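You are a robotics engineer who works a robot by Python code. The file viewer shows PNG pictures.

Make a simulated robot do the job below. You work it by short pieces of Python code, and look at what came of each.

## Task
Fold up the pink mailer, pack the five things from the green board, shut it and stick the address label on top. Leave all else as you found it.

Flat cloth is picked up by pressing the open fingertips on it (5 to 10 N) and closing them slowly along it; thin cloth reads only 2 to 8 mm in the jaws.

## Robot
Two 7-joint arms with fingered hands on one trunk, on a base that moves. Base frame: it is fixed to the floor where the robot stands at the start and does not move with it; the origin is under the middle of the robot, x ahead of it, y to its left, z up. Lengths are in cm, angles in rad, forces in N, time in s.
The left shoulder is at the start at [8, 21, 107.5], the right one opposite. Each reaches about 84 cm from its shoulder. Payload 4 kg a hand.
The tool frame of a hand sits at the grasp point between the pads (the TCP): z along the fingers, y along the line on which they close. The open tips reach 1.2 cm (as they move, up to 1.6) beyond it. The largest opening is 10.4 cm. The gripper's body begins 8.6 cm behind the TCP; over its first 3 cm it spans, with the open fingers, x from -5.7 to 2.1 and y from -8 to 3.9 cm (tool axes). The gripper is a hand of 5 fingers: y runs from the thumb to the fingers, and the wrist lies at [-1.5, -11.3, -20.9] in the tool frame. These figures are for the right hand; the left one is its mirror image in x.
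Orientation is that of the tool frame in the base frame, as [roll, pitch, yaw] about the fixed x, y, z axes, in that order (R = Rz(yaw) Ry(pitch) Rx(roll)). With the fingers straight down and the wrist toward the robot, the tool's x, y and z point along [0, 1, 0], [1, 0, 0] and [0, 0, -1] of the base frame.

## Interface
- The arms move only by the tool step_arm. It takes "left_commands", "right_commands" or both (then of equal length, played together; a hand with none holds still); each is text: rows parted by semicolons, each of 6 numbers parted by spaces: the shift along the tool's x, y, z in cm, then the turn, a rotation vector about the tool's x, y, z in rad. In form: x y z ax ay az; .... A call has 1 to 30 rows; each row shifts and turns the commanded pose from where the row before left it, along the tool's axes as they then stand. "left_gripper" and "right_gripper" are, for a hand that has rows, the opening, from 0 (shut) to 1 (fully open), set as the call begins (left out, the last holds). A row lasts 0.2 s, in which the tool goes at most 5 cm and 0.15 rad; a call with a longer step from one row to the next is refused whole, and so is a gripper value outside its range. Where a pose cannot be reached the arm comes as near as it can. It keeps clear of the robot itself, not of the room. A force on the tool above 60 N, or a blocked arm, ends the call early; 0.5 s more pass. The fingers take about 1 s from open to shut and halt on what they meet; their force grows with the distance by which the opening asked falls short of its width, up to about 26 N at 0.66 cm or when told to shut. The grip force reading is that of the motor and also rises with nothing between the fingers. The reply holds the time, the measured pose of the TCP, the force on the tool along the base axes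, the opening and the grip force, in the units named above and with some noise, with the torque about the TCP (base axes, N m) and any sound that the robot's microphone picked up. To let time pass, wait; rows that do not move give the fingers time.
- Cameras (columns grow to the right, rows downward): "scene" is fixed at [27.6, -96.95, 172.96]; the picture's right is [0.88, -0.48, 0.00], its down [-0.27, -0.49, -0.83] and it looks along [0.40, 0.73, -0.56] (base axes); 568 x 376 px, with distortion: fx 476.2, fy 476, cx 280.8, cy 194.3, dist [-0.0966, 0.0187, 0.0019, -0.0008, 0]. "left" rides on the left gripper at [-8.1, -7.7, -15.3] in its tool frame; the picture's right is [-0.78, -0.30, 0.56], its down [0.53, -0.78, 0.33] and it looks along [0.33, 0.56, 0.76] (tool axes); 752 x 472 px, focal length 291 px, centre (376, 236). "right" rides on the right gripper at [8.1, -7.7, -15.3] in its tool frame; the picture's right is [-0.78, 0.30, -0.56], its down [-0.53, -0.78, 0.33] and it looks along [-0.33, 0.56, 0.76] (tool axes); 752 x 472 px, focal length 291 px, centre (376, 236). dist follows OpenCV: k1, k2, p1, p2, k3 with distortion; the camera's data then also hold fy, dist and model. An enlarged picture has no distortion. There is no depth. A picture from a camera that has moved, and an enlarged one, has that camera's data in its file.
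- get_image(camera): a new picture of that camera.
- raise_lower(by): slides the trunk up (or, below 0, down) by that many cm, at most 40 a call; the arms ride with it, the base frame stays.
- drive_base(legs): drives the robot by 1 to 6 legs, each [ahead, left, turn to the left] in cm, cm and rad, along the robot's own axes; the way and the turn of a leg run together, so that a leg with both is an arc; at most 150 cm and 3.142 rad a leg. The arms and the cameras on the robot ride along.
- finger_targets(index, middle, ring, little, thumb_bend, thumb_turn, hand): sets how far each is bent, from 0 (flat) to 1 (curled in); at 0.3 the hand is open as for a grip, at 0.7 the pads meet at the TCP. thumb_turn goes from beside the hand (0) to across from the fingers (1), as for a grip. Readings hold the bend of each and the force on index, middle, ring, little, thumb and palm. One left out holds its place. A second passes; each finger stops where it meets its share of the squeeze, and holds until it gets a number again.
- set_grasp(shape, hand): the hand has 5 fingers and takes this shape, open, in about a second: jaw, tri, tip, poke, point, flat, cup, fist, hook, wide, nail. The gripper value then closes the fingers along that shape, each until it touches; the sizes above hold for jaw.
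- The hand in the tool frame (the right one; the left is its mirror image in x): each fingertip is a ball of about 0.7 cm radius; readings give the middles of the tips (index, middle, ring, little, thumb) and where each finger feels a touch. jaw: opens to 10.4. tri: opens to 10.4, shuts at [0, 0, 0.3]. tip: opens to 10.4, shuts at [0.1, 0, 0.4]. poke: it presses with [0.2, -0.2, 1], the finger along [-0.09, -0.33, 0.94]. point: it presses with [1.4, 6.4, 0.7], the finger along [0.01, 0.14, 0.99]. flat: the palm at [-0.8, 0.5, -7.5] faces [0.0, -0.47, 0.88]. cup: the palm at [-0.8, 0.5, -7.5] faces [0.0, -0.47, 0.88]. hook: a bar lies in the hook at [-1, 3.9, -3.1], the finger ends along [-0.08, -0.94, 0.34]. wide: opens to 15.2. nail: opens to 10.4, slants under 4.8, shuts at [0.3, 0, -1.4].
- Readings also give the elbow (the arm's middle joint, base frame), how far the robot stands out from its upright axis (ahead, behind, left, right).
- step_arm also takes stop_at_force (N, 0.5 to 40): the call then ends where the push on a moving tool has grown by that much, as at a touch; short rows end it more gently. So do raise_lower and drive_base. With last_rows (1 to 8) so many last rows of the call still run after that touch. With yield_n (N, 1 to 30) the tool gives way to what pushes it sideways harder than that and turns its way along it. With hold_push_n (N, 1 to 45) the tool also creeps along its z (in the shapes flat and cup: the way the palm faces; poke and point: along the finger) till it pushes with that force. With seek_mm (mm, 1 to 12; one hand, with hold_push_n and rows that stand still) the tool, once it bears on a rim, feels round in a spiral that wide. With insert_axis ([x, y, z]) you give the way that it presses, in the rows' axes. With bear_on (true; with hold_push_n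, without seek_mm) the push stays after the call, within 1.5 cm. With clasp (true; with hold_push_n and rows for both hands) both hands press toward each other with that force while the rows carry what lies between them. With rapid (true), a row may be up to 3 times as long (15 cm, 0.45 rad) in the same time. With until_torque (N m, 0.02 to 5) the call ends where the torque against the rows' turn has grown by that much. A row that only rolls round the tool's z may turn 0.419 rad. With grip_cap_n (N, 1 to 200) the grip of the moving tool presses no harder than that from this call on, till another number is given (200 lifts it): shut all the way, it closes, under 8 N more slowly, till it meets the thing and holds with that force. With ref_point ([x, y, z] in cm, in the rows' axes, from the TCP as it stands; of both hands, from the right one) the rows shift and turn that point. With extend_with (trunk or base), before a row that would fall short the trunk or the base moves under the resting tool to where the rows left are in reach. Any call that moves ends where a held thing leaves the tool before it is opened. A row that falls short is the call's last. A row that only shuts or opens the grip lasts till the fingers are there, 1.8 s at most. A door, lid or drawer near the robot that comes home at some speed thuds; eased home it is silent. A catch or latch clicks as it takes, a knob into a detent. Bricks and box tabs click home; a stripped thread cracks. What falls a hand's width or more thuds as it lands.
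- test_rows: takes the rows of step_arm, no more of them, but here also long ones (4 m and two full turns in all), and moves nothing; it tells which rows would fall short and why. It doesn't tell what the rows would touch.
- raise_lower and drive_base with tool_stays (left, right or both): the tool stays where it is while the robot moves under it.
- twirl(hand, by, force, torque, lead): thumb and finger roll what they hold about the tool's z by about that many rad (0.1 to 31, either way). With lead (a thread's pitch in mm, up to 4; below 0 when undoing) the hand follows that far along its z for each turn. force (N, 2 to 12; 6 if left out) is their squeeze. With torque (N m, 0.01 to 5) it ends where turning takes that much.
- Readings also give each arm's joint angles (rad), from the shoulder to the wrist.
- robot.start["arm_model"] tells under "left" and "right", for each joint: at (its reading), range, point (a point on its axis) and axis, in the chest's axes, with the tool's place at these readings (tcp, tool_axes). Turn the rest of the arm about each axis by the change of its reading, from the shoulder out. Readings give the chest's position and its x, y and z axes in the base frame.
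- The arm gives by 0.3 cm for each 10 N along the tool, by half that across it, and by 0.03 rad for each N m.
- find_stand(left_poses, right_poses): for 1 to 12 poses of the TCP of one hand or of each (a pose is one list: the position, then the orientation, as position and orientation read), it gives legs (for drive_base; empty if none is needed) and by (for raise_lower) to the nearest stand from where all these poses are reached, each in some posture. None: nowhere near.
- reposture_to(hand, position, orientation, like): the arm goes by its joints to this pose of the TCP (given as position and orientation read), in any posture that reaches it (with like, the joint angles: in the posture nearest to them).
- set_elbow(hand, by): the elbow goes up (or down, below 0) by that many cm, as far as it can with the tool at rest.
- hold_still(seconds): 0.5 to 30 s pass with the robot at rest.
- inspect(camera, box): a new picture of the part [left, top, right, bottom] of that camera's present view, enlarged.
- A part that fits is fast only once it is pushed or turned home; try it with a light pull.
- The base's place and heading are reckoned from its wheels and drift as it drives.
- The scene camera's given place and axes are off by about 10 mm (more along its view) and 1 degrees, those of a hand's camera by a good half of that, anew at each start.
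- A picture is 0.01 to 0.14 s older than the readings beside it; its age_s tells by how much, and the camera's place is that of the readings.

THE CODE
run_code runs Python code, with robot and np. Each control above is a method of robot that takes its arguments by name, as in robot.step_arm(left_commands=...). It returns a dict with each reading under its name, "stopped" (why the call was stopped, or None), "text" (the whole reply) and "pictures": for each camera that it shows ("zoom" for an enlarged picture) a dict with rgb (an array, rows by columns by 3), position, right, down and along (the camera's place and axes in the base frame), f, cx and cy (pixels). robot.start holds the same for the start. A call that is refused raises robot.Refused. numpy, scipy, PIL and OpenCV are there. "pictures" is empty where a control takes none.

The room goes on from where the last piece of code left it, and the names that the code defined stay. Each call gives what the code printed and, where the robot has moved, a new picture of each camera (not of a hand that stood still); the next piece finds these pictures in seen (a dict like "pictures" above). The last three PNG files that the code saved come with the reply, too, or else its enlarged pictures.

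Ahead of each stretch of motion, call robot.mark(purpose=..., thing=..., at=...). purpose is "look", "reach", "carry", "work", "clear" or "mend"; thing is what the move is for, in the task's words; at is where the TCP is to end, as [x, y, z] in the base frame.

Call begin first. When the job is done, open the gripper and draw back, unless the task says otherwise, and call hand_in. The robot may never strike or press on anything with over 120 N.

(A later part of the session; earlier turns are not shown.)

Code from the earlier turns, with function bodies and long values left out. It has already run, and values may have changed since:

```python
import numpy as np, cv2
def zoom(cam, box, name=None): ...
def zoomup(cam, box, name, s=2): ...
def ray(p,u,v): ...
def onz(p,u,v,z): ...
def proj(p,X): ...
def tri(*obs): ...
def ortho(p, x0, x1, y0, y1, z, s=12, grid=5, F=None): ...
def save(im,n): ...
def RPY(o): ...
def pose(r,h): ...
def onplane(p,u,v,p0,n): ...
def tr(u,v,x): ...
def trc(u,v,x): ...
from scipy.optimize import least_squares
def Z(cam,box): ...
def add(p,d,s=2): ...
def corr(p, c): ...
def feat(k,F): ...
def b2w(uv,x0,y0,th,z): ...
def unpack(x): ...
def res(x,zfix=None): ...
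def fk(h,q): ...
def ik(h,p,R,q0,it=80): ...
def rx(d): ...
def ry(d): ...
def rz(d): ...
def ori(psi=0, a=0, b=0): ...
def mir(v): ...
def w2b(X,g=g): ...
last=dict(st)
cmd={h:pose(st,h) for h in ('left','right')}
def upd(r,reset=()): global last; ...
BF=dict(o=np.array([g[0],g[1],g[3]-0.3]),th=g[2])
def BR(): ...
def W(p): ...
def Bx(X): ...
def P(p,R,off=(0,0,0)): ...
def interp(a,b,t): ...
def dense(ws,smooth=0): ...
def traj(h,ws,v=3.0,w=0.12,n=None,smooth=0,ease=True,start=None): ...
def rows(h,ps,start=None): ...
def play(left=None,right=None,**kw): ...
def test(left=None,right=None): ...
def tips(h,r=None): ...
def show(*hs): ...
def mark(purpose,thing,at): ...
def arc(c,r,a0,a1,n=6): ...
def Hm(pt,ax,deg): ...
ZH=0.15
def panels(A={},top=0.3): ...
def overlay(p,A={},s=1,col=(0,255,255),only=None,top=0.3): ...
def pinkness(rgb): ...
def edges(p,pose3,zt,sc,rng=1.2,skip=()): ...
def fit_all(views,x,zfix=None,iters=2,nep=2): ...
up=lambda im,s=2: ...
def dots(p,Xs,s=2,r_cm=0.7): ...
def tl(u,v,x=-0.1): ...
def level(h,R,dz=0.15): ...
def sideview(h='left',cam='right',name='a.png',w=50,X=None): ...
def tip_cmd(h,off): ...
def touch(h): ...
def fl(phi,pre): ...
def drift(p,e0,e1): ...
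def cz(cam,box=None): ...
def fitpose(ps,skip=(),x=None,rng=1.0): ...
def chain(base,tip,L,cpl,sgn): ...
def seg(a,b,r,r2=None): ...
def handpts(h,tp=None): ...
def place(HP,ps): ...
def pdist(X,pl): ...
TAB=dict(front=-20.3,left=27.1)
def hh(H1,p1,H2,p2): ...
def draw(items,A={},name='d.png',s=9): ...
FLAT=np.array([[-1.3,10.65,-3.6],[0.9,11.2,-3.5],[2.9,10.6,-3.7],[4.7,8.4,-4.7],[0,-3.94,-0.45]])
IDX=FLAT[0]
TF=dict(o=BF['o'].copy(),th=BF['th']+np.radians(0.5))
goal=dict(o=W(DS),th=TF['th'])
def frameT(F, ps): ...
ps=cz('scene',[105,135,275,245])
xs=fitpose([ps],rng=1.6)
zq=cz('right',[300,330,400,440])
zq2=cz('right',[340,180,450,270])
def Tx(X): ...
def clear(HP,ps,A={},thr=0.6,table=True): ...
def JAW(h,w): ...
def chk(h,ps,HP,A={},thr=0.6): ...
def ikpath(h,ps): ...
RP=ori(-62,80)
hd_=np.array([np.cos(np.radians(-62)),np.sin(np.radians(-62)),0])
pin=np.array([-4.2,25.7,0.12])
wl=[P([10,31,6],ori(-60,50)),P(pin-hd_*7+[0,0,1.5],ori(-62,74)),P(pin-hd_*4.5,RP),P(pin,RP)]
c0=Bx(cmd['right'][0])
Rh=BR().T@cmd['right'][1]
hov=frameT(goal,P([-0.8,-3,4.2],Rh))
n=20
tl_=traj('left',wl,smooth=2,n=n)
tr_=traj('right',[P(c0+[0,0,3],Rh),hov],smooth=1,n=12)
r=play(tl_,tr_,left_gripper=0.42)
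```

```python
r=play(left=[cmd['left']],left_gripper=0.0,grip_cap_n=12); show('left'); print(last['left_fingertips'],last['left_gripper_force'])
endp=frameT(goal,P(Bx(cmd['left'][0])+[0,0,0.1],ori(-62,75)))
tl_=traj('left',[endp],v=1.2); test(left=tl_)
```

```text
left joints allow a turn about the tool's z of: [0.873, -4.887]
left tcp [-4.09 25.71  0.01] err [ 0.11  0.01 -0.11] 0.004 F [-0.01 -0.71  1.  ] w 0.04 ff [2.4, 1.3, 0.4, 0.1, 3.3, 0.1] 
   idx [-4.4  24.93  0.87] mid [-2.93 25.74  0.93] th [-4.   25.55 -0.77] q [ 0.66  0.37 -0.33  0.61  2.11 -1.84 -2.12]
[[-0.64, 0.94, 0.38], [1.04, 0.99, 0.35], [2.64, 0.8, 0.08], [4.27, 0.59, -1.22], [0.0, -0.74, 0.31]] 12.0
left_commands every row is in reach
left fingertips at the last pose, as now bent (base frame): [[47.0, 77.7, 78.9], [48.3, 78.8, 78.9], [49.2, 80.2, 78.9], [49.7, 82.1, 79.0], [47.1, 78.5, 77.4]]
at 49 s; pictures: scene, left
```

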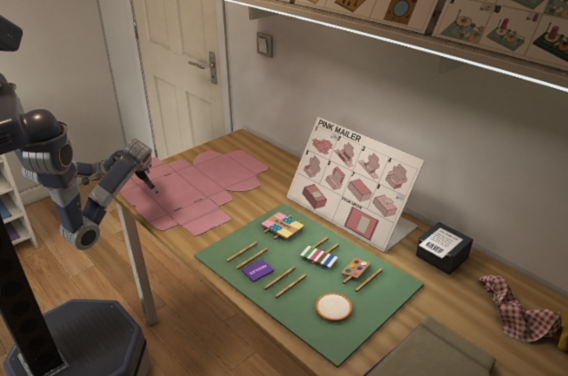

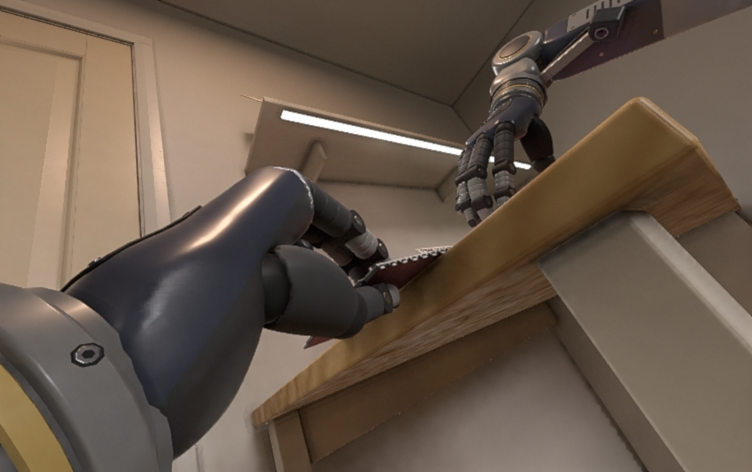

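```python
mark('carry','pink mailer',endp[0])
r=play(left=tl_,grip_cap_n=20); show('left')
ps=cz('scene',[90,135,265,245]); xs=fitpose([ps],x=np.r_[goal['o'][:2],goal['th']],rng=1.6); print(Tx([xs[0],xs[1],78]),np.degrees(xs[2]-TF['th']))
save(ortho(ps,-30,40,-28,46,78.28,s=12,F=(TF['o'][:2],TF['th'])),'a.png')
```

```text
left joints allow a turn about the tool's z of: [0.873, -4.887]
left tcp [-11.04  34.08   0.29] err [-0.1   0.19  0.07] 0.009 F [ 1.23 -0.51  0.5 ] w 0.17 ff [9.9, 5.8, 2.6, 0.0, 17.8, 0.0] 
   idx [-11.35  33.35   0.88] mid [-9.94 34.27  1.1 ] th [-10.94  34.02  -0.28] q [ 1.03  0.3  -0.32  0.78  1.9  -2.01 -1.97]
[150] rms 0.59 shift [-5.75  8.54] deg 2.68
[-8.68 13.16  0.02] -0.6194313022504777
at 51 s; pictures: scene, left, a.png
```

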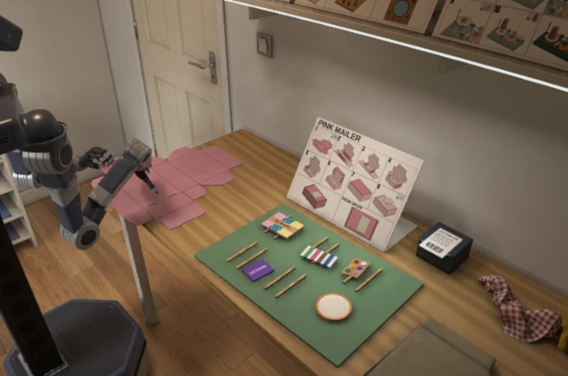

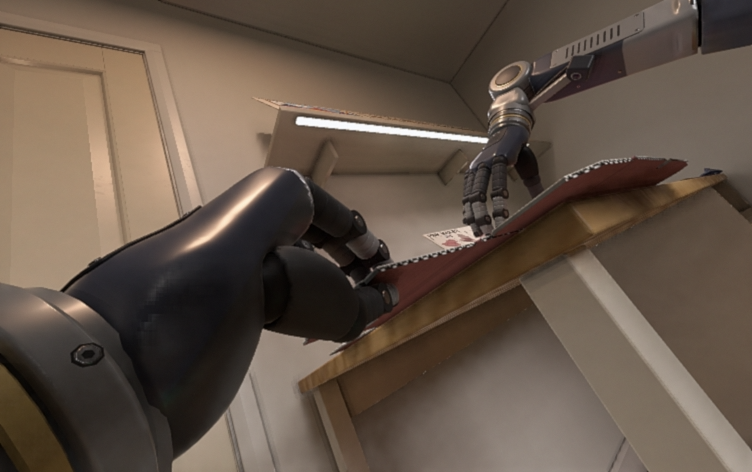

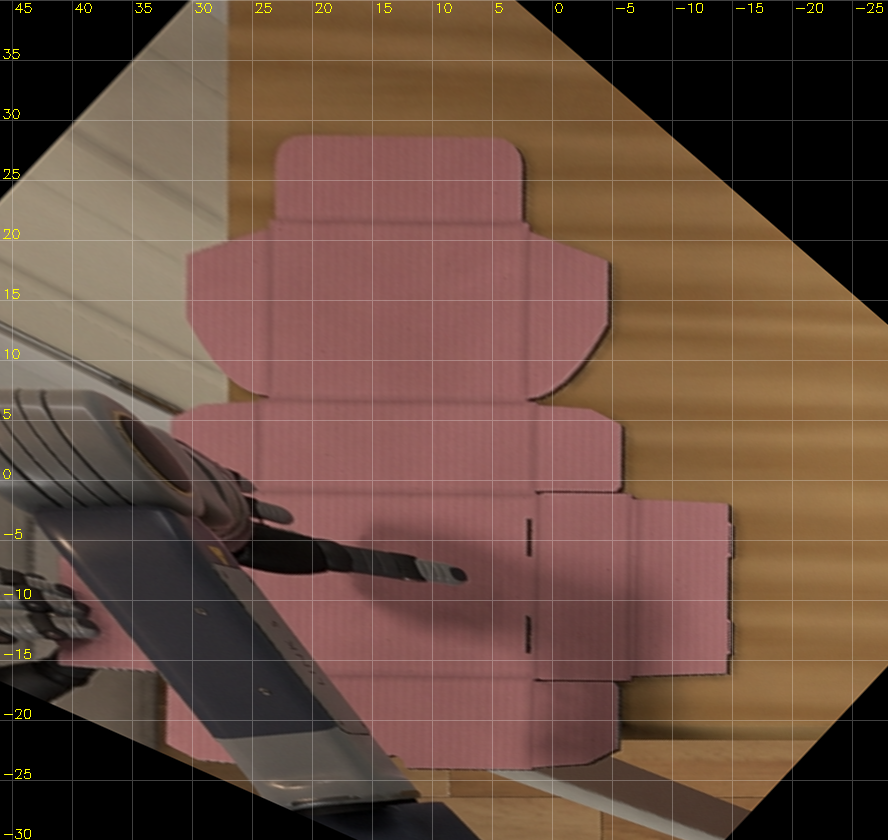

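```python
BF['o']=np.array([xs[0],xs[1],77.98]); BF['th']=xs[2]
cmd['right']=pose(last,'right')
Rh=level('right',ry(-21)@ori(82,0),0.12); ti=np.array(last['right_fingertips'][0])
HR=handpts('right'); ph=P([-0.8,3.2,0.93],Rh,ti)
for K in (110,120,130): print(K,clear(HR,ph,{'K':K},1.5,False))
mark('work','pink mailer',ph[0])
r=play(right=traj('right',[P([-0.8,3.2,1.5],Rh,ti),P([-0.8,3.2,0.3],Rh,ti)],v=0.45,ease=False),stop_at_force=4)
r=play(right=[cmd['right']]*4,hold_push_n=14,bear_on=True); show('right')
mark('clear','pink mailer',W([-6,33,1]))
pl0=Bx(cmd['left'][0]); Rl=BR().T@cmd['left'][1]
tl_=[cmd['left']]*2+traj('left',[P(pl0-hd_*3.5,Rl),P([2,33,1.5],ori(-58,60)),P([10,31,-1],ori(-52,40))],v=2.2,smooth=1.5)
chk('left',tl_[3:],handpts('left',JAW('left',8)),thr=0.3); ikpath('left',tl_)
```

```text
110 {'B-thtip': -0.0, 'B-midtip': 0.5, 'B-idxtip': -0.1, 'B-ringtip': 1.5}
120 {'B-thtip': -0.0, 'B-midtip': 0.5, 'B-idxtip': -0.1, 'B-ringtip': 1.5, 'K-littip': 0.8, 'K-lit': 0.7, 'L-littip': 0.8, 'L-palm': -0.4, 'L-lit': -0.0, 'L-wrist': 0.0, 'T-wrist': -0.1, 'Dr-wrist': 0.1}
130 {'B-thtip': -0.0, 'B-midtip': 0.5, 'B-idxtip': -0.1, 'B-ringtip': 1.5, 'K-littip': -0.5, 'K-ring': 0.8, 'K-lit': -0.5, 'K-ringtip': 1.2, 'L-wrist': -3.7, 'L-ring': -0.7, 'L-lit': -0.9, 'L-littip': -0.6, 'L-ringtip': 1.3, 'L-palm': -1.6, 'L-mid': 1.1, 'T-wrist': -3.7, 'T-cam': 1.4, 'Dr-wrist': -3.1, 'Dr-palm': 1.5}
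STOP: stopped in row 7 (right hand): the force on the tool changed by as much as was asked; the commanded pose now lies on the row's line, as far along as the tool got
right joints allow a turn about the tool's z of: [4.538, -0.873]|stopped in row 7 (right hand): the force on the tool changed by as much as was asked; the commanded pose now lies on the row's line, as far along as the tool got
right joints allow a turn about the tool's z of: [4.538, -1.047]
right tcp [-0.93 -2.53  1.06] err [0. 0. 0.] 0.000 F [-2.95 -0.4  13.3 ] w 9.38 ff [7.2, 0.0, 0.1, 0.1, 7.0, 0.0] 
   idx [-0.6   3.28  0.71] mid [1.06 3.13 1.23] th [-1.64 -8.49  0.83] q [-0.71  0.12  0.48  1.9   0.44 -1.43 -1.24]
left 0.0 0.1 0.0 0.0 0.1 0.1 0.2 0.2 0.3 0.4 0.5 0.5 0.6 [ 0.94  0.6  -0.54  0.86  1.66 -1.43 -1.71]
at 55 s; pictures: scene, right
```

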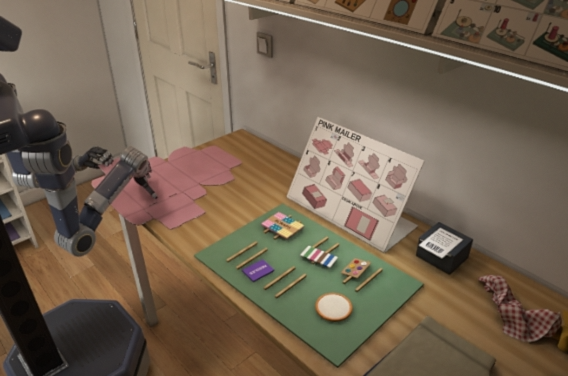

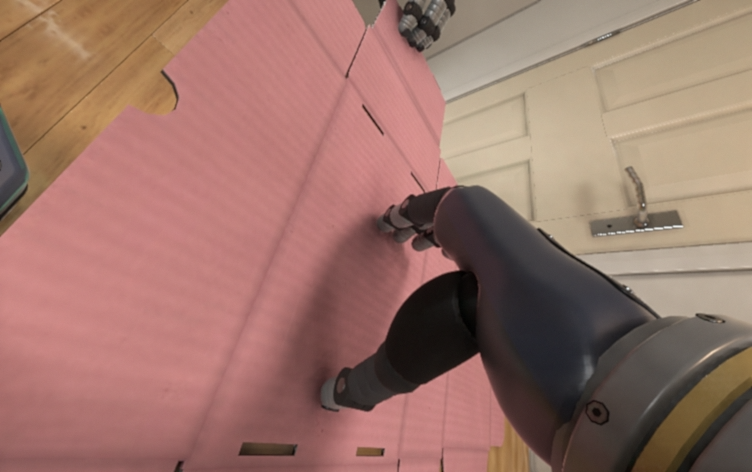

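```python
FL=FLAT.copy(); FL[4]=[0,-5,0.2]; HF=handpts('left',FL)
def about(hinge_u,rho,deg,off,v,sgn=1):
    # point at radius rho on a panel turned by deg, 'off' behind its outer face
    t=np.radians(deg); return np.array([hinge_u+sgn*(rho*np.cos(t)+off*np.sin(t)),v,ZH+rho*np.sin(t)-off*np.cos(t)])
def lidpath(IDX,Kmax=112):
    ws=[];As=[]
    for K,rho,v,psi,a in ((-4,14.3,16.0,-50,28),(0,14.3,15.9,-50,28),(8,14.3,15.4,-51,28),(14,14.2,14,-53,27),(22,14,12,-57,26),(35,13.5,10.3,-64,25),(50,13,9.8,-72,24),(70,12.5,9.6,-80,24),(90,12,9.6,-86,24),(Kmax,12,9.6,-90,24)):
        ws.append(P(about(7.65,rho,K,0.9,v),ori(psi,a),IDX)); As.append({'K':max(K,0)})
    return ws,As
ws,As=lidpath(IDX); chk('left',ws,HF,As,0.8); ikpath('left',ws)
for w_ in (ws[0],ws[-1]): print(Bx(w_[0]),hh(HF,w_,HR,cmd['right']))
draw([(HF,ws[0]),(HR,cmd['right']),(HF,ws[-1])],{'K':112})
```

```text
0 {'Dl-midtip': 0.6, 'Dl-idx': 0.7, 'Dl-idxtip': 0.7, 'Dl-mid': 0.7, 'Il-cam': -1.0}
1 {'Dl-idx': -0.3, 'Dl-idxtip': -0.3, 'Dl-midtip': -0.3, 'Dl-ringtip': 0.6, 'Dl-mid': -0.1, 'Il-cam': -0.5}
2 {'Dl-idx': -0.5, 'Dl-idxtip': -0.5, 'Dl-midtip': -0.4, 'Dl-ringtip': 0.6, 'Dl-mid': -0.4}
3 {'Dl-ring': 0.4, 'Dl-idx': -0.9, 'Dl-idxtip': -0.6, 'Dl-midtip': -0.3, 'Dl-ringtip': 0.4, 'Dl-mid': -0.7}
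4 {'L-idxtip': 0.7, 'Dl-ring': 0.0, 'Dl-idx': -0.8, 'Dl-idxtip': -0.8, 'Dl-midtip': -0.1, 'Dl-ringtip': 0.7, 'Dl-mid': -0.9}
5 {'L-idx': 0.3, 'L-idxtip': -0.3, 'Dl-ring': -0.0, 'Dl-idx': -0.8, 'Dl-idxtip': -0.8, 'Dl-midtip': 0.3, 'Dl-mid': -1.0}
6 {'L-idx': -0.1, 'L-idxtip': -0.3, 'Dl-ring': 0.7, 'Dl-idx': -0.8, 'Dl-idxtip': -0.7, 'Dl-mid': -0.9}
7 {'L-idx': -0.2, 'L-idxtip': -0.2, 'Dl-idx': -1.0, 'Dl-idxtip': -0.4, 'Dl-mid': 0.3}
8 {'L-idx': 0.1, 'L-idxtip': -0.0, 'Dl-idx': -0.6, 'Dl-idxtip': -0.1}
9 {'L-idx': 0.3, 'L-idxtip': 0.0, 'Dl-idx': 0.2, 'Dl-idxtip': 0.1, 'Il-thtip': 0.7}
left 0.5 0.5 0.6 0.7 0.7 0.7 0.6 0.5 0.5 0.4 [ 0.85  0.87 -1.08  1.09  1.8  -1.56 -1.54]
[17.89 22.74 -9.92] (21.9, np.str_('idx'), np.str_('ringtip'))
[ 5.29 17.87  3.99] (7.7, np.str_('idxtip'), np.str_('ring'))
at 55 s; pictures: d.png
```

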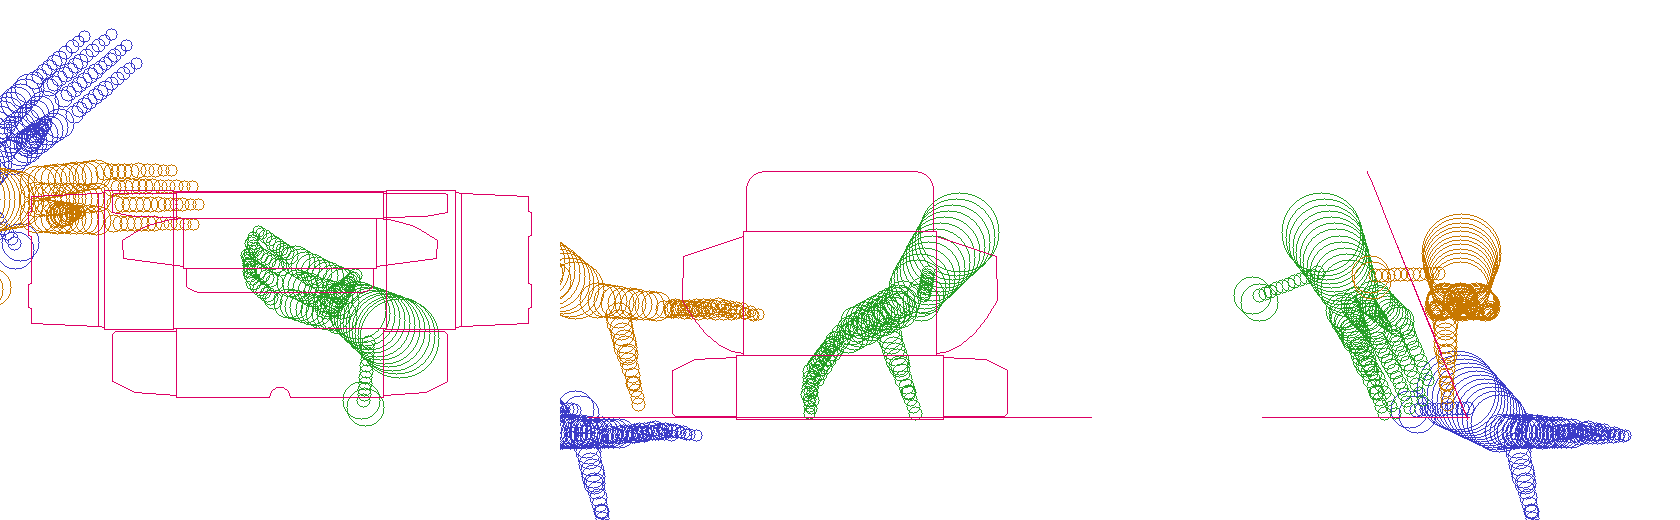

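```python
def lidpath(IDX,Kmax=112):
    ws=[];As=[]
    for K,rho,v,psi,a in ((-6,14.6,16.0,-52,16),(0,14.6,15.9,-52,16),(8,14.6,15.4,-54,17),(14,14.6,14,-58,18),(22,14.4,12,-64,19),(35,14,10.3,-73,20),(50,13.7,9.8,-82,20),(70,13.4,9.6,-88,20),(90,13.2,9.6,-90,20),(Kmax,13,9.6,-90,20)):
        ws.append(P(about(7.65,rho,K,1.1,v),ori(psi,a),IDX)); As.append({'K':max(K,0)})
    return ws,As
ws,As=lidpath(IDX); chk('left',ws,HF,As,0.8); ikpath('left',ws)
hd2=np.array([np.cos(np.radians(-52)),np.sin(np.radians(-52)),0])
pre=(ws[0][0]+BR()@(-hd2*4.5+[0,0,0.8]),ws[0][1]); print(Bx(pre[0]))
tl_=[cmd['left']]*2+traj('left',[P(pl0-hd_*4.5,Rl),P([3,36,0],ori(-58,55)),P([12,32,-3],ori(-54,28)),pre],v=2.6,smooth=2)
chk('left',tl_[3:],handpts('left',JAW('left',7)),thr=0.8); ikpath('left',tl_); print(clear(HF,pre))
```

```text
1 {'Dl-idx': -0.5, 'Dl-idxtip': -0.5, 'Dl-midtip': -0.2, 'Dl-ringtip': 0.6, 'Dl-mid': -0.2}
2 {'Dl-idx': -0.6, 'Dl-idxtip': -0.6, 'Dl-midtip': -0.4, 'Dl-ringtip': 0.7, 'Dl-mid': -0.4}
3 {'Dl-ring': 0.3, 'Dl-idx': -0.9, 'Dl-idxtip': -0.7, 'Dl-midtip': -0.3, 'Dl-ringtip': 0.3, 'Dl-mid': -0.8}
4 {'Dl-ring': -0.1, 'Dl-idx': -0.8, 'Dl-idxtip': -0.7, 'Dl-midtip': 0.0, 'Dl-mid': -0.9}
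5 {'L-idx': 0.4, 'L-idxtip': -0.1, 'Dl-ring': 0.3, 'Dl-idx': -0.9, 'Dl-idxtip': -0.6, 'Dl-midtip': 0.6, 'Dl-mid': -1.0}
6 {'L-idx': 0.0, 'L-idxtip': -0.1, 'Dl-idx': -0.9, 'Dl-idxtip': -0.4, 'Dl-mid': -0.0}
7 {'L-idx': 0.1, 'L-idxtip': 0.1, 'Dl-idx': -0.6, 'Dl-idxtip': -0.1}
8 {'L-idx': 0.3, 'L-idxtip': 0.2, 'Dl-idx': 0.1, 'Dl-idxtip': 0.2}
9 {'L-idx': 0.5, 'L-idxtip': 0.2, 'Dl-idx': 0.4, 'Dl-idxtip': 0.4}
left 0.6 0.7 0.7 0.6 0.6 0.5 0.4 0.4 0.4 0.5 [ 0.88  0.92 -1.13  1.16  1.8  -1.54 -1.46]
[14.62 27.63 -8.07]
left 0.0 0.1 0.0 0.0 0.0 0.1 0.1 0.2 0.3 0.4 0.5 0.6 0.7 0.7 0.7 0.7 [ 0.72  0.72 -0.69  0.76  1.39 -1.15 -1.5 ]
{}
at 55 s; pictures: none, as the robot has not moved
```

```python
mark('reach','lid of the pink mailer',pre[0])
r=play(left=tl_,left_gripper=0.7,grip_cap_n=200)
r=upd(robot.finger_targets(index=0,middle=0,ring=0,little=0,hand='left')); show(); print(last['left_fingertips'],last.get('right_still pressing with'))
ps=cz('scene',[90,135,265,245]); xs=fitpose([ps],skip=('Il','Sl'))
```

```text
left joints allow a turn about the tool's z of: [0.698, -3.491]
left tcp [14.6  27.67 -7.85] err [-0.02  0.03  0.22] 0.010 F [ 0.31  0.04 -0.3 ] w 11.24 ff [0.0, 0.0, 0.1, 0.0, 0.1, 0.0] 
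   idx [18.53 21.08 -4.54] mid [20.65 21.74 -4.34] th [11.99 31.01 -9.43] q [ 0.83  0.79 -1.01  0.79  1.63 -1.05 -1.49]
right tcp [-0.71 -2.27  1.44] err [0.22 0.26 0.38] 0.003 F [-1.16  1.27 14.4 ] w 9.23 ff [8.5, 0.1, 0.1, 0.0, 6.2, 0.0] 
   idx [-0.29  3.21  1.  ] mid [1.27 3.39 1.63] th [-1.45 -8.08  1.14] q [-0.71  0.13  0.48  1.9   0.44 -1.43 -1.24]
[[-0.97, 8.23, -1.01], [1.1, 9.05, -0.97], [3.08, 8.63, -1.59], [4.51, 5.08, -1.54], [0.01, -4.52, 0.31]] 14
[143] rms 0.59 shift [-0.01 -0.02] deg 0.11
at 62 s; pictures: scene, left, 104_zoom.png
```

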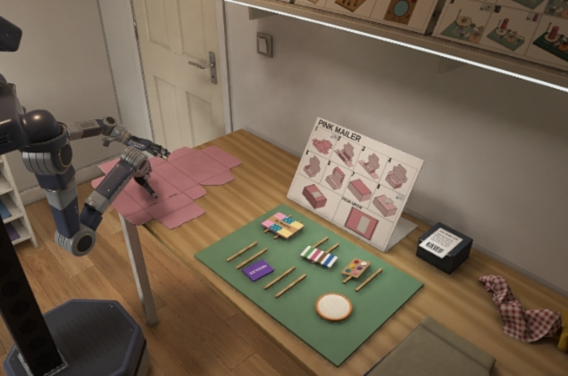

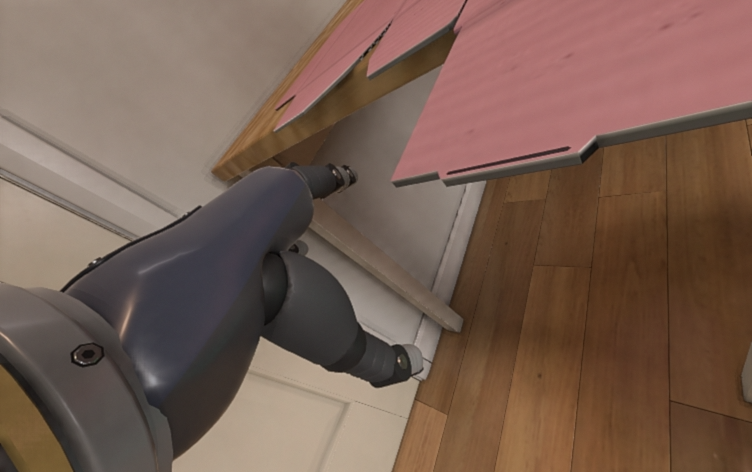

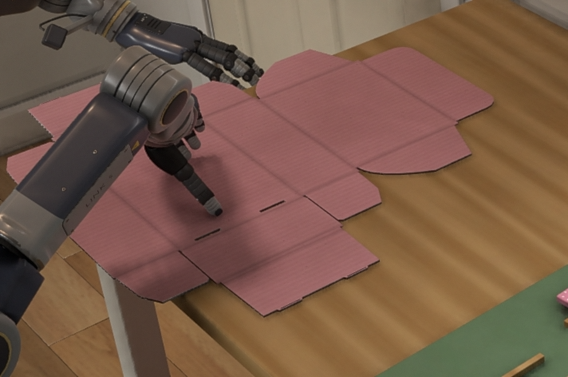

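```python
print(last['left_bend'])
r=upd(robot.hold_still(seconds=0.5)); print(last['left_bend'],last['left_fingertips'])
save(up(cz('scene',[105,115,185,175])['rgb']),'a.png')
```

```text
[0.12, 0.11, 0.09, 0.37, 0.38, 0.98]
[0.0, 0.0, 0.0, 0.11, 0.17, 1.0] [[-1.24, 9.61, -2.48], [1.1, 10.56, -1.9], [3.13, 9.72, -2.37], [5.05, 6.85, -2.77], [0.01, -4.52, 0.31]]
at 65 s; pictures: scene, left, a.png
```

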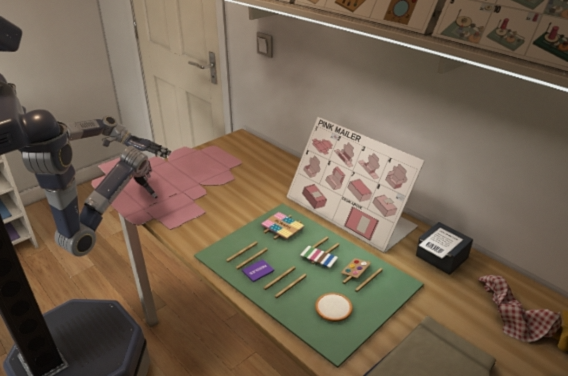

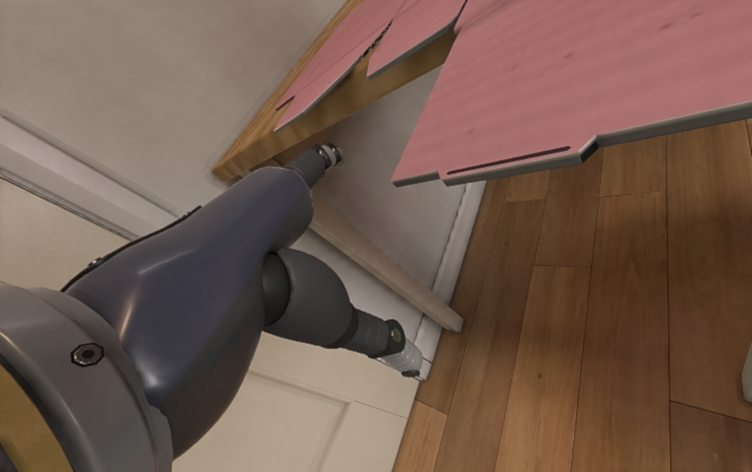

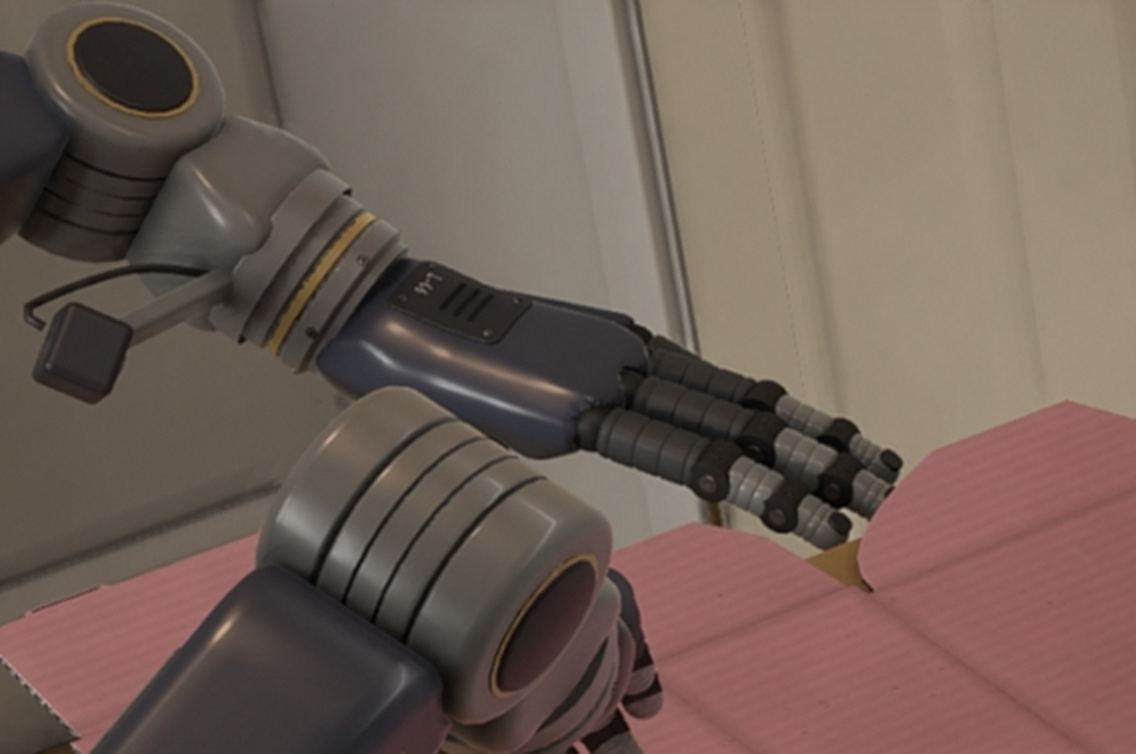

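```python
cmd['left']=pose(last,'left'); HF=handpts('left'); IDX=np.array(last['left_fingertips'][0])
def lidpath(IDX,Kmax=112):
    ws=[];As=[]
    for K,rho,v,psi,a in ((-6,14.6,16.0,-55,22),(0,14.6,15.8,-55,22),(8,14.6,15.3,-57,25),(14,14.6,14,-61,27),(22,14.4,12,-67,29),(35,14,10.3,-76,30),(50,13.7,9.8,-84,30),(70,13.4,9.6,-90,28),(90,13.4,9.6,-90,26),(Kmax,13.4,9.6,-90,26)):
        ws.append(P(about(7.65,rho,K,1.1,v),ori(psi,a),IDX)); As.append({'K':max(K,0)})
    return ws,As
ws,As=lidpath(IDX); chk('left',ws,HF,As,0.8); ikpath('left',ws); test(left=traj('left',ws))
```

```text
0 {'Dl-idx': 0.4, 'Dl-idxtip': 0.6}
1 {'Dl-idx': -0.8, 'Dl-idxtip': -0.8, 'Dl-midtip': -0.1, 'Dl-ringtip': 0.5, 'Dl-mid': -0.1}
2 {'Dl-idx': -0.8, 'Dl-idxtip': -0.8, 'Dl-midtip': 0.0, 'Dl-ringtip': 0.7, 'Dl-mid': -0.1}
3 {'Dl-ring': 0.5, 'Dl-idx': -0.8, 'Dl-idxtip': -0.8, 'Dl-midtip': 0.2, 'Dl-ringtip': 0.6, 'Dl-mid': -0.5}
4 {'Dl-ring': 0.2, 'Dl-idx': -0.9, 'Dl-idxtip': -0.9, 'Dl-midtip': 0.6, 'Dl-mid': -0.8}
5 {'L-idx': 0.2, 'L-idxtip': -0.2, 'Dl-ring': 0.6, 'Dl-idx': -0.8, 'Dl-idxtip': -0.8, 'Dl-mid': -0.7}
6 {'L-idx': -0.2, 'L-idxtip': -0.2, 'Dl-idx': -0.9, 'Dl-idxtip': -0.5, 'Dl-mid': 0.2}
7 {'L-idx': -0.1, 'L-idxtip': -0.1, 'Dl-idx': -0.6, 'Dl-idxtip': -0.1}
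8 {'L-idx': 0.2, 'L-idxtip': 0.2, 'Dl-idx': 0.0, 'Dl-idxtip': 0.2}
9 {'L-idx': 0.6, 'L-idxtip': 0.2, 'Dl-idx': 0.6, 'Dl-idxtip': 0.5}
left 0.5 0.5 0.5 0.4 0.3 0.1 0.1 0.3 0.4 0.4 [ 0.86  0.86 -1.05  1.16  1.82 -1.58 -1.47]
left_commands every row is in reach
left fingertips at the last pose, as now bent (base frame): [[57.9, 64.5, 90.9], [60.4, 63.8, 90.8], [62.3, 65.3, 90.9], [63.9, 68.1, 91.2], [56.7, 76.0, 82.3]]
at 67 s; pictures: scene
```

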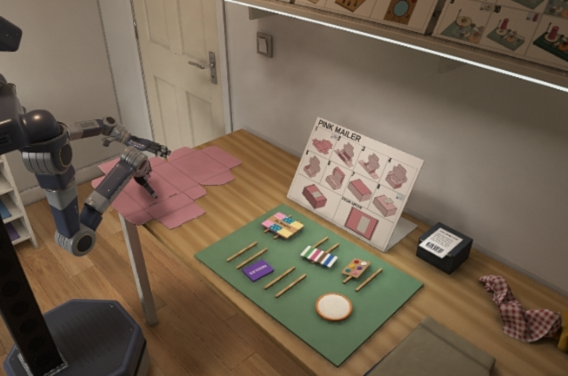

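```python
mark('work','back wall of the pink mailer',ws[-1][0])
r=play(left=traj('left',ws[:5],v=1.0,w=0.06,smooth=0.8)); show(); print(last['left_fingertips'])
ps=cz('scene',[90,95,265,225]); save(overlay(ps,{'K':24},s=2),'a.png')
```

```text
left joints allow a turn about the tool's z of: [0.175, -0.873]
left tcp [19.74 19.21 -2.22] err [-0.    0.09  0.08] 0.007 F [ 1.14  0.07 -1.8 ] w 12.58 ff [2.5, 0.0, 0.0, 0.1, 0.1, 0.1] 
   idx [21.2  12.15  4.16] mid [24.01 12.01  4.58] th [18.26 22.7  -4.7 ] q [ 0.46  0.98 -0.78  0.36  1.89 -1.28 -1.8 ]
right tcp [-0.58 -2.48  1.45] err [0.36 0.05 0.39] 0.009 F [ 0.33  0.13 14.9 ] w 9.26 ff [7.8, 0.1, 0.0, 0.1, 7.3, 0.0] 
   idx [-0.06  2.89  1.02] mid [1.46 3.16 1.62] th [-1.5  -8.33  1.21] q [-0.71  0.12  0.48  1.9   0.43 -1.43 -1.23]
[[-1.44, 9.28, -2.11], [1.1, 10.56, -1.9], [3.13, 9.72, -2.37], [5.27, 7.65, -3.75], [0.01, -4.52, 0.31]]
at 71 s; pictures: scene, left, a.png
```

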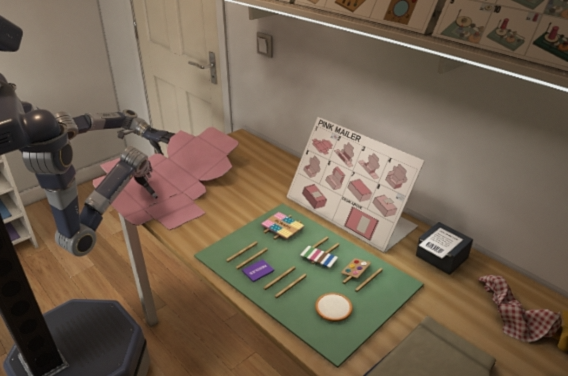

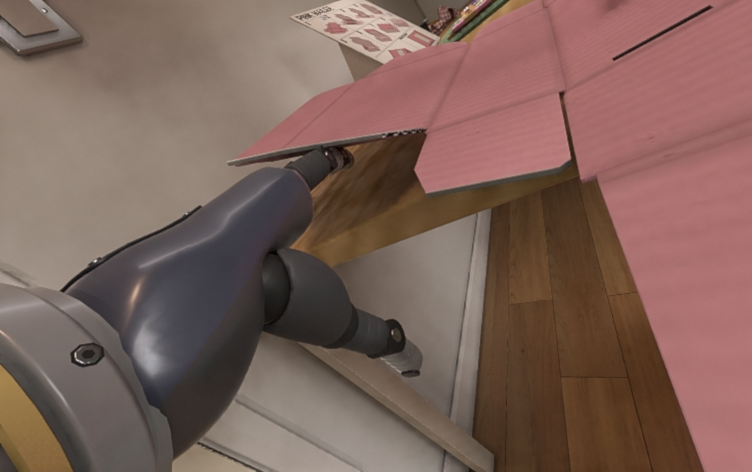

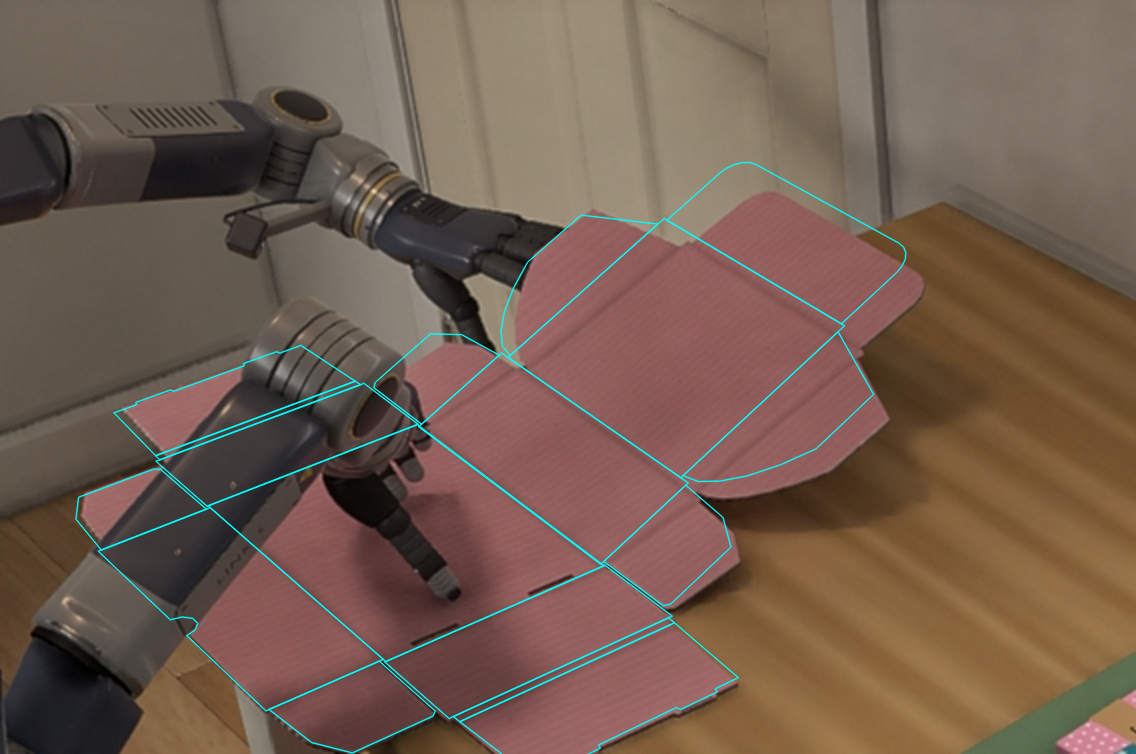

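```python
wsb=ws[5:]+[P(about(7.65,13.4,118,1.1,9.6),ori(-90,26),IDX)]
r=play(left=traj('left',wsb,v=1.5,w=0.08,smooth=1.0)); show(); print(last['left_fingertips'])
ps=cz('scene',[70,75,265,225]); save(overlay(ps,{'K':108,'L':8},s=2),'a.png')
```

```text
left joints allow a turn about the tool's z of: [1.745, -4.014]
left tcp [ 3.83 17.3   5.94] err [ 0.26  0.15 -0.12] 0.002 F [ 2.03 -1.04  0.5 ] w 13.61 ff [1.3, 0.0, 0.0, 0.1, 0.0, 0.0] 
   idx [ 2.63  9.62 13.22] mid [ 4.95  8.65 12.28] th [ 3.83 21.23  3.68] q [ 0.88  0.79 -0.99  1.22  1.74 -1.62 -1.46]
right tcp [-0.66 -2.31  1.28] err [0.27 0.22 0.22] 0.003 F [ 0.1   1.92 14.7 ] w 9.21 ff [8.0, 0.0, 0.1, 0.0, 7.0, 0.1] 
   idx [-0.34  3.18  0.84] mid [1.34 3.35 1.46] th [-1.45 -8.14  1.01] q [-0.71  0.12  0.48  1.9   0.43 -1.43 -1.24]
[[-1.22, 10.1, -3.18], [1.1, 10.56, -1.9], [3.13, 9.72, -2.37], [5.27, 7.65, -3.75], [0.01, -4.52, 0.31]]
at 77 s; pictures: scene, left, a.png
```

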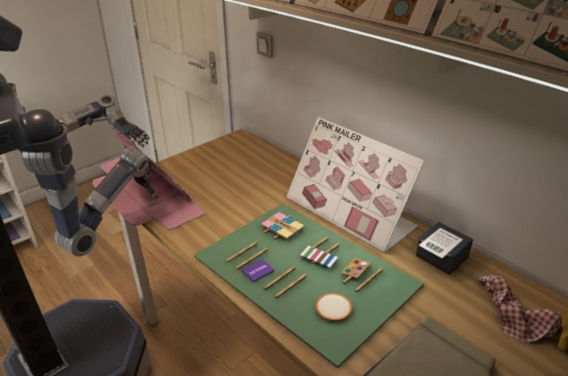

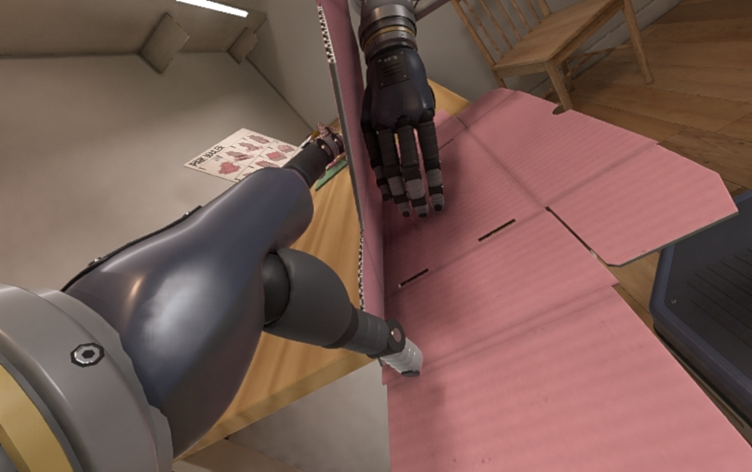

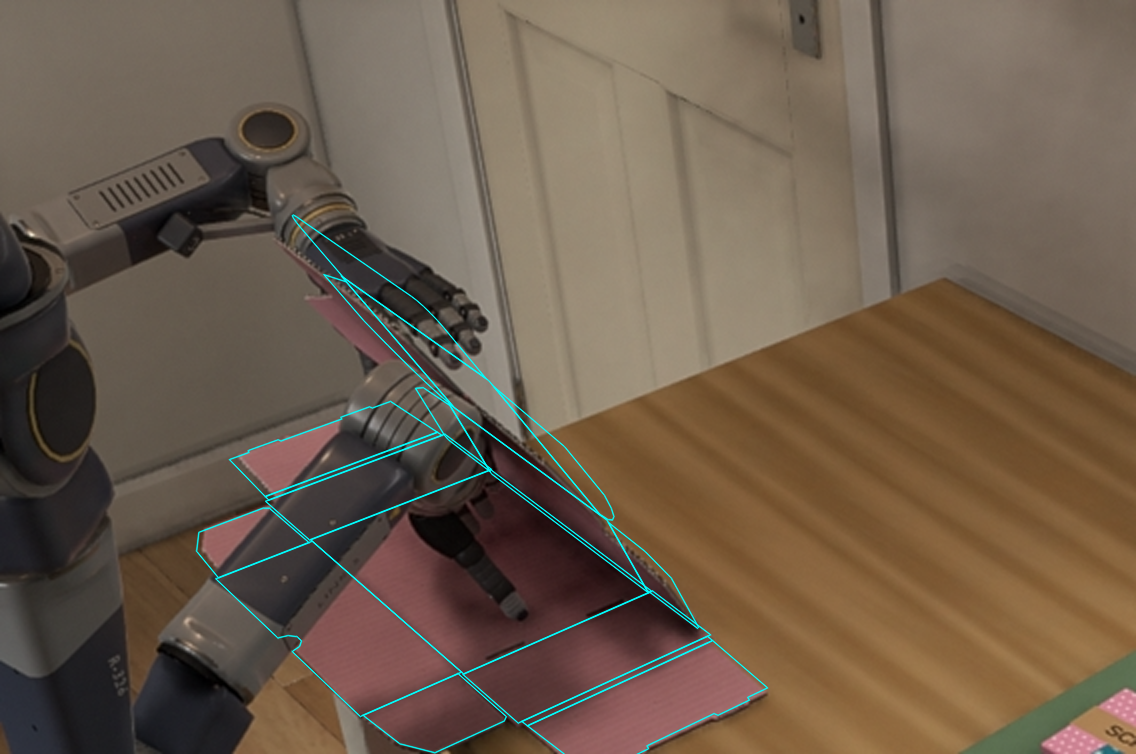

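```python
mark('clear','back wall of the pink mailer',P(about(7.65,13.4,72,1.1,11),ori(-88,26),IDX)[0])
r=play(left=traj('left',[P(about(7.65,13.4,k,1.1,v),ori(-88,26),IDX) for k,v in ((105,9.7),(90,10),(72,11))],v=1.8,smooth=1.0)); show()
ps=cz('scene',[70,75,265,225]); save(up(ps['rgb']),'a.png')
```

```text
left joints allow a turn about the tool's z of: [0.349, -4.189]
left tcp [13.84 18.51  6.2 ] err [ 0.02 -0.08  0.09] 0.006 F [0.15 1.19 0.4 ] w 13.5 ff [0.4, 0.0, 0.1, 0.0, 0.0, 0.0] 
   idx [12.07 10.71 13.25] mid [15.23  9.85 12.48] th [13.71 22.44  3.96] q [ 0.56  1.06 -0.88  0.63  1.83 -1.6  -1.66]
right tcp [-0.65 -2.31  1.3 ] err [0.28 0.22 0.24] 0.003 F [-0.57  1.65 14.3 ] w 9.21 ff [8.3, 0.0, 0.0, 0.0, 6.2, 0.1] 
   idx [-0.33  3.18  0.86] mid [1.35 3.34 1.48] th [-1.44 -8.15  1.03] q [-0.71  0.12  0.48  1.9   0.43 -1.43 -1.24]
at 80 s; pictures: scene, left, a.png
```

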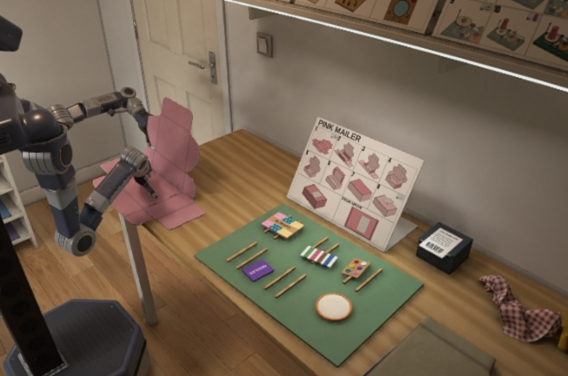

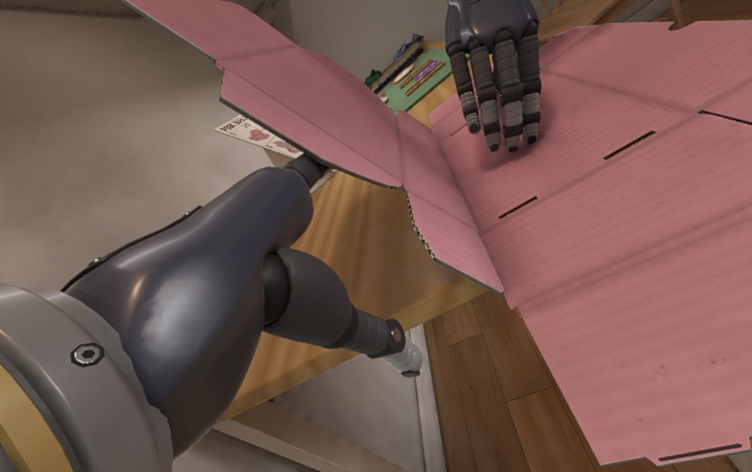

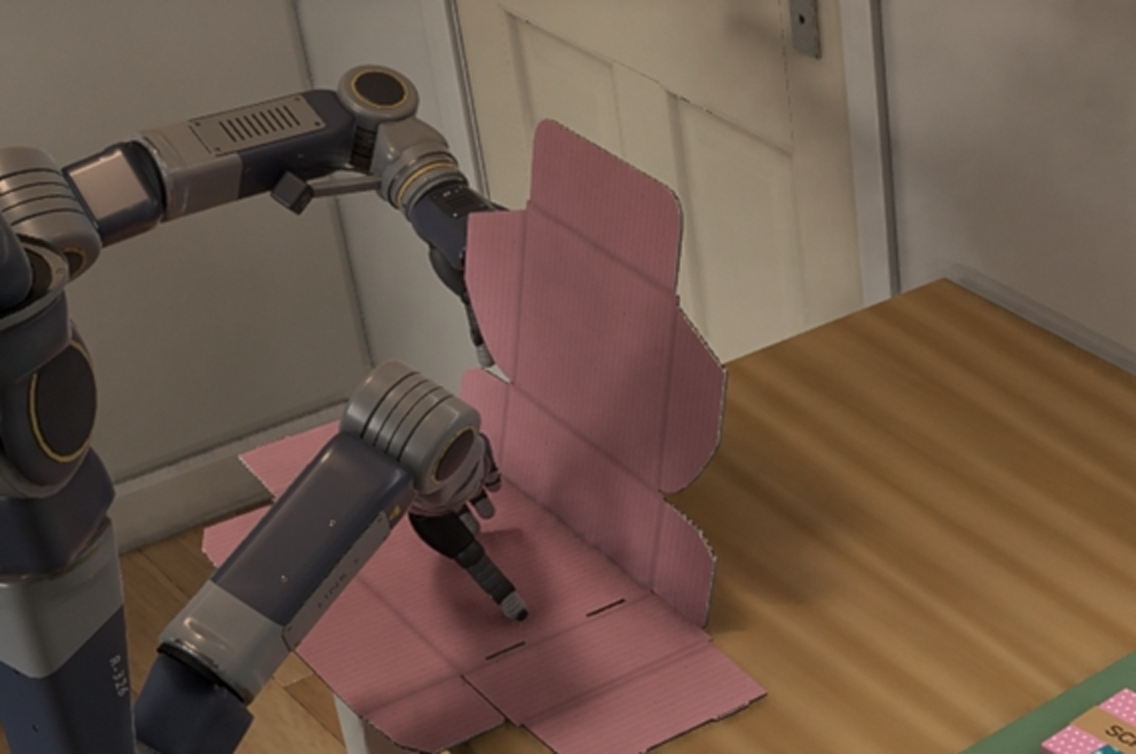

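```python
def PM(A):
    a=lambda k:A.get(k,0); M={'B':np.eye(4)}
    M['F']=Hm([-7.65,0,ZH],[0,1,0],a('F')); M['K']=Hm([7.65,0,ZH],[0,-1,0],a('K')); M['L']=M['K']@Hm([15.3,0,ZH],[0,-1,0],a('L')); M['T']=M['L']@Hm([30.16,0,ZH],[0,-1,0],a('T'))
    for s,n in ((1,'l'),(-1,'r')):
        M['F'+n]=M['F']@Hm([0,s*11.55,ZH],[s,0,0],a('F'+n)); M['K'+n]=M['K']@Hm([0,s*11.55,ZH],[s,0,0],a('K'+n)); M['D'+n]=M['L']@Hm([0,s*10.7,ZH],[s,0,0],a('D'+n))
        M['S'+n]=Hm([0,s*11.85,ZH],[s,0,0],a('S'+n)); M['R'+n]=M['S'+n]@Hm([0,s*19.5,ZH],[s,0,0],a('I'+n)/2); M['I'+n]=M['R'+n]@Hm([0,s*20.2,ZH],[s,0,0],a('I'+n)/2)
    return M
def pp(A,n,u,v,z=0.3): return (PM(A)[n]@[u,v,z,1])[:3]
def fitA(picks,A0,free,posefree=False,apply=False):
    # picks: (picture, scale, panel, u, v, px, py)
    def un(x):
        A=dict(A0); A.update(zip(free,x[:len(free)])); return A,(x[-3:] if posefree else np.zeros(3))
    def rs(x):
        A,d=un(x); r=[]
        for p,s,n,u,v,px,py in picks:
            X=W(rz(d[2])@pp(A,n,u,v,0.25)+[d[0],d[1],0]); dist=(X-p['position'])@p['along']
            r+=list((proj(p,X)[0]-[(px+.5)/s-.5,(py+.5)/s-.5])*dist/p['f'])
        return np.r_[r,0.002*(x[:len(free)]-[A0.get(k,0) for k in free]),0.02*d]
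    so=least_squares(rs,np.r_[[A0.get(k,0) for k in free],np.zeros(3 if posefree else 0)]); A,d=un(so.x)
    print({k:round(float(A[k]),1) for k in free},d,'res cm',np.linalg.norm(so.fun[:2*len(picks)].reshape(-1,2),axis=1))
    if apply: BF['o']=W([d[0],d[1],0]); BF['th']+=np.radians(d[2])
    return A
pk=[(ps,2,'L',30.16,10.7,527,203),(ps,2,'L',30.16,-10.7,679,297),(ps,2,'Dl',27.11,17.44,469,213),(ps,2,'Dr',27.11,-17.44,724,368),(ps,2,'L',15.5,-10.8,660,491),(ps,2,'L',15.5,10.8,513,383),(ps,2,'Kr',13.48,-18.66,714,560),(ps,2,'Kl',13.48,18.66,463,378),(ps,2,'B',7.8,-11.6,652,592),(ps,2,'Ir',7.04,-27.59,766,693),(ps,2,'B',-7.8,-11.6,463,677),(ps,2,'Il',-7.04,27.59,238,456),(ps,2,'T',37.3,8.35,556,122)]
A=fitA(pk,{'K':72},['K','L','T','Dl','Dr','Kl','Kr','Sl'],True)
```

```text
{'K': 73.3, 'L': 2.4, 'T': -4.0, 'Dl': 9.2, 'Dr': 2.0, 'Kl': -0.3, 'Kr': 0.7, 'Sl': 0.6} [ 0.15 -0.31 -0.84] res cm [0.01 0.09 0.17 0.4  0.03 0.08 0.06 0.45 0.16 0.13 0.22 0.14 0.19]
at 80 s; pictures: none, as the robot has not moved
```

```python
A=fitA(pk,{'K':72},['K','L','T','Dl','Dr'],True,apply=True)
HR=handpts('right'); ti=np.array(last['right_fingertips'][0])
for u0,v0,lean,psi in ((-6.5,0,27,85),(-6.8,0,33,88),(-9.3,0,25,88),(-9.3,-3,25,88),(-9.5,0,32,88)):
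    Rh=level('right',ry(-lean)@ori(psi,0),0.12); ph=P([u0,v0,0.93],Rh,ti); o=[]
    for K in (125,130,135,140,145):
        c=clear(HR,ph,{'K':K,'L':10},3,False); c={k:v for k,v in c.items() if k[0] in 'KLTD'}
        o.append((K,min(c.items(),key=lambda t:t[1]) if c else None))
    print(u0,v0,lean,o); ikpath('right',[ph])
```

```text
{'K': 73.4, 'L': 2.2, 'T': -3.9, 'Dl': 9.4, 'Dr': 1.8} [ 0.16 -0.28 -0.9 ] res cm [0.02 0.09 0.16 0.4  0.05 0.07 0.07 0.47 0.15 0.1  0.25 0.16 0.2 ]
-6.5 0 27 [(125, ('L-palm', 1.9)), (130, ('L-palm', 0.0)), (135, ('L-palm', -1.9)), (140, ('L-palm', -2.1)), (145, ('T-palm', -2.0))]
right 0.4 [-0.75 -0.2   0.48  2.13  0.55 -1.27 -1.27]
-6.8 0 33 [(125, ('L-palm', 2.7)), (130, ('L-palm', 1.0)), (135, ('L-palm', -1.0)), (140, ('T-wrist', -1.5)), (145, ('T-palm', -1.9))]
right 0.4 [-0.75 -0.28  0.46  2.14  0.6  -1.14 -1.39]
-9.3 0 25 [(125, ('T-wrist', 2.8)), (130, ('T-wrist', 0.9)), (135, ('T-palm', -0.9)), (140, ('L-palm', -1.8)), (145, ('T-palm', -2.0))]
right 0.4 [-0.76 -0.25  0.48  2.17  0.61 -1.3  -1.29]
-9.3 -3 25 [(125, None), (130, ('L-palm', 1.4)), (135, ('L-palm', -0.5)), (140, ('L-palm', -1.8)), (145, ('L-palm', -1.8))]
right 0.4 [-0.73 -0.29  0.58  2.18  0.71 -1.34 -1.39]
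-9.5 0 32 [(125, None), (130, ('T-wrist', 2.5)), (135, ('T-palm', 0.4)), (140, ('T-palm', -1.8)), (145, ('T-palm', -2.0))]
right 0.4 [-0.76 -0.38  0.41  2.2   0.58 -1.09 -1.32]
at 80 s; pictures: none, as the robot has not moved
```

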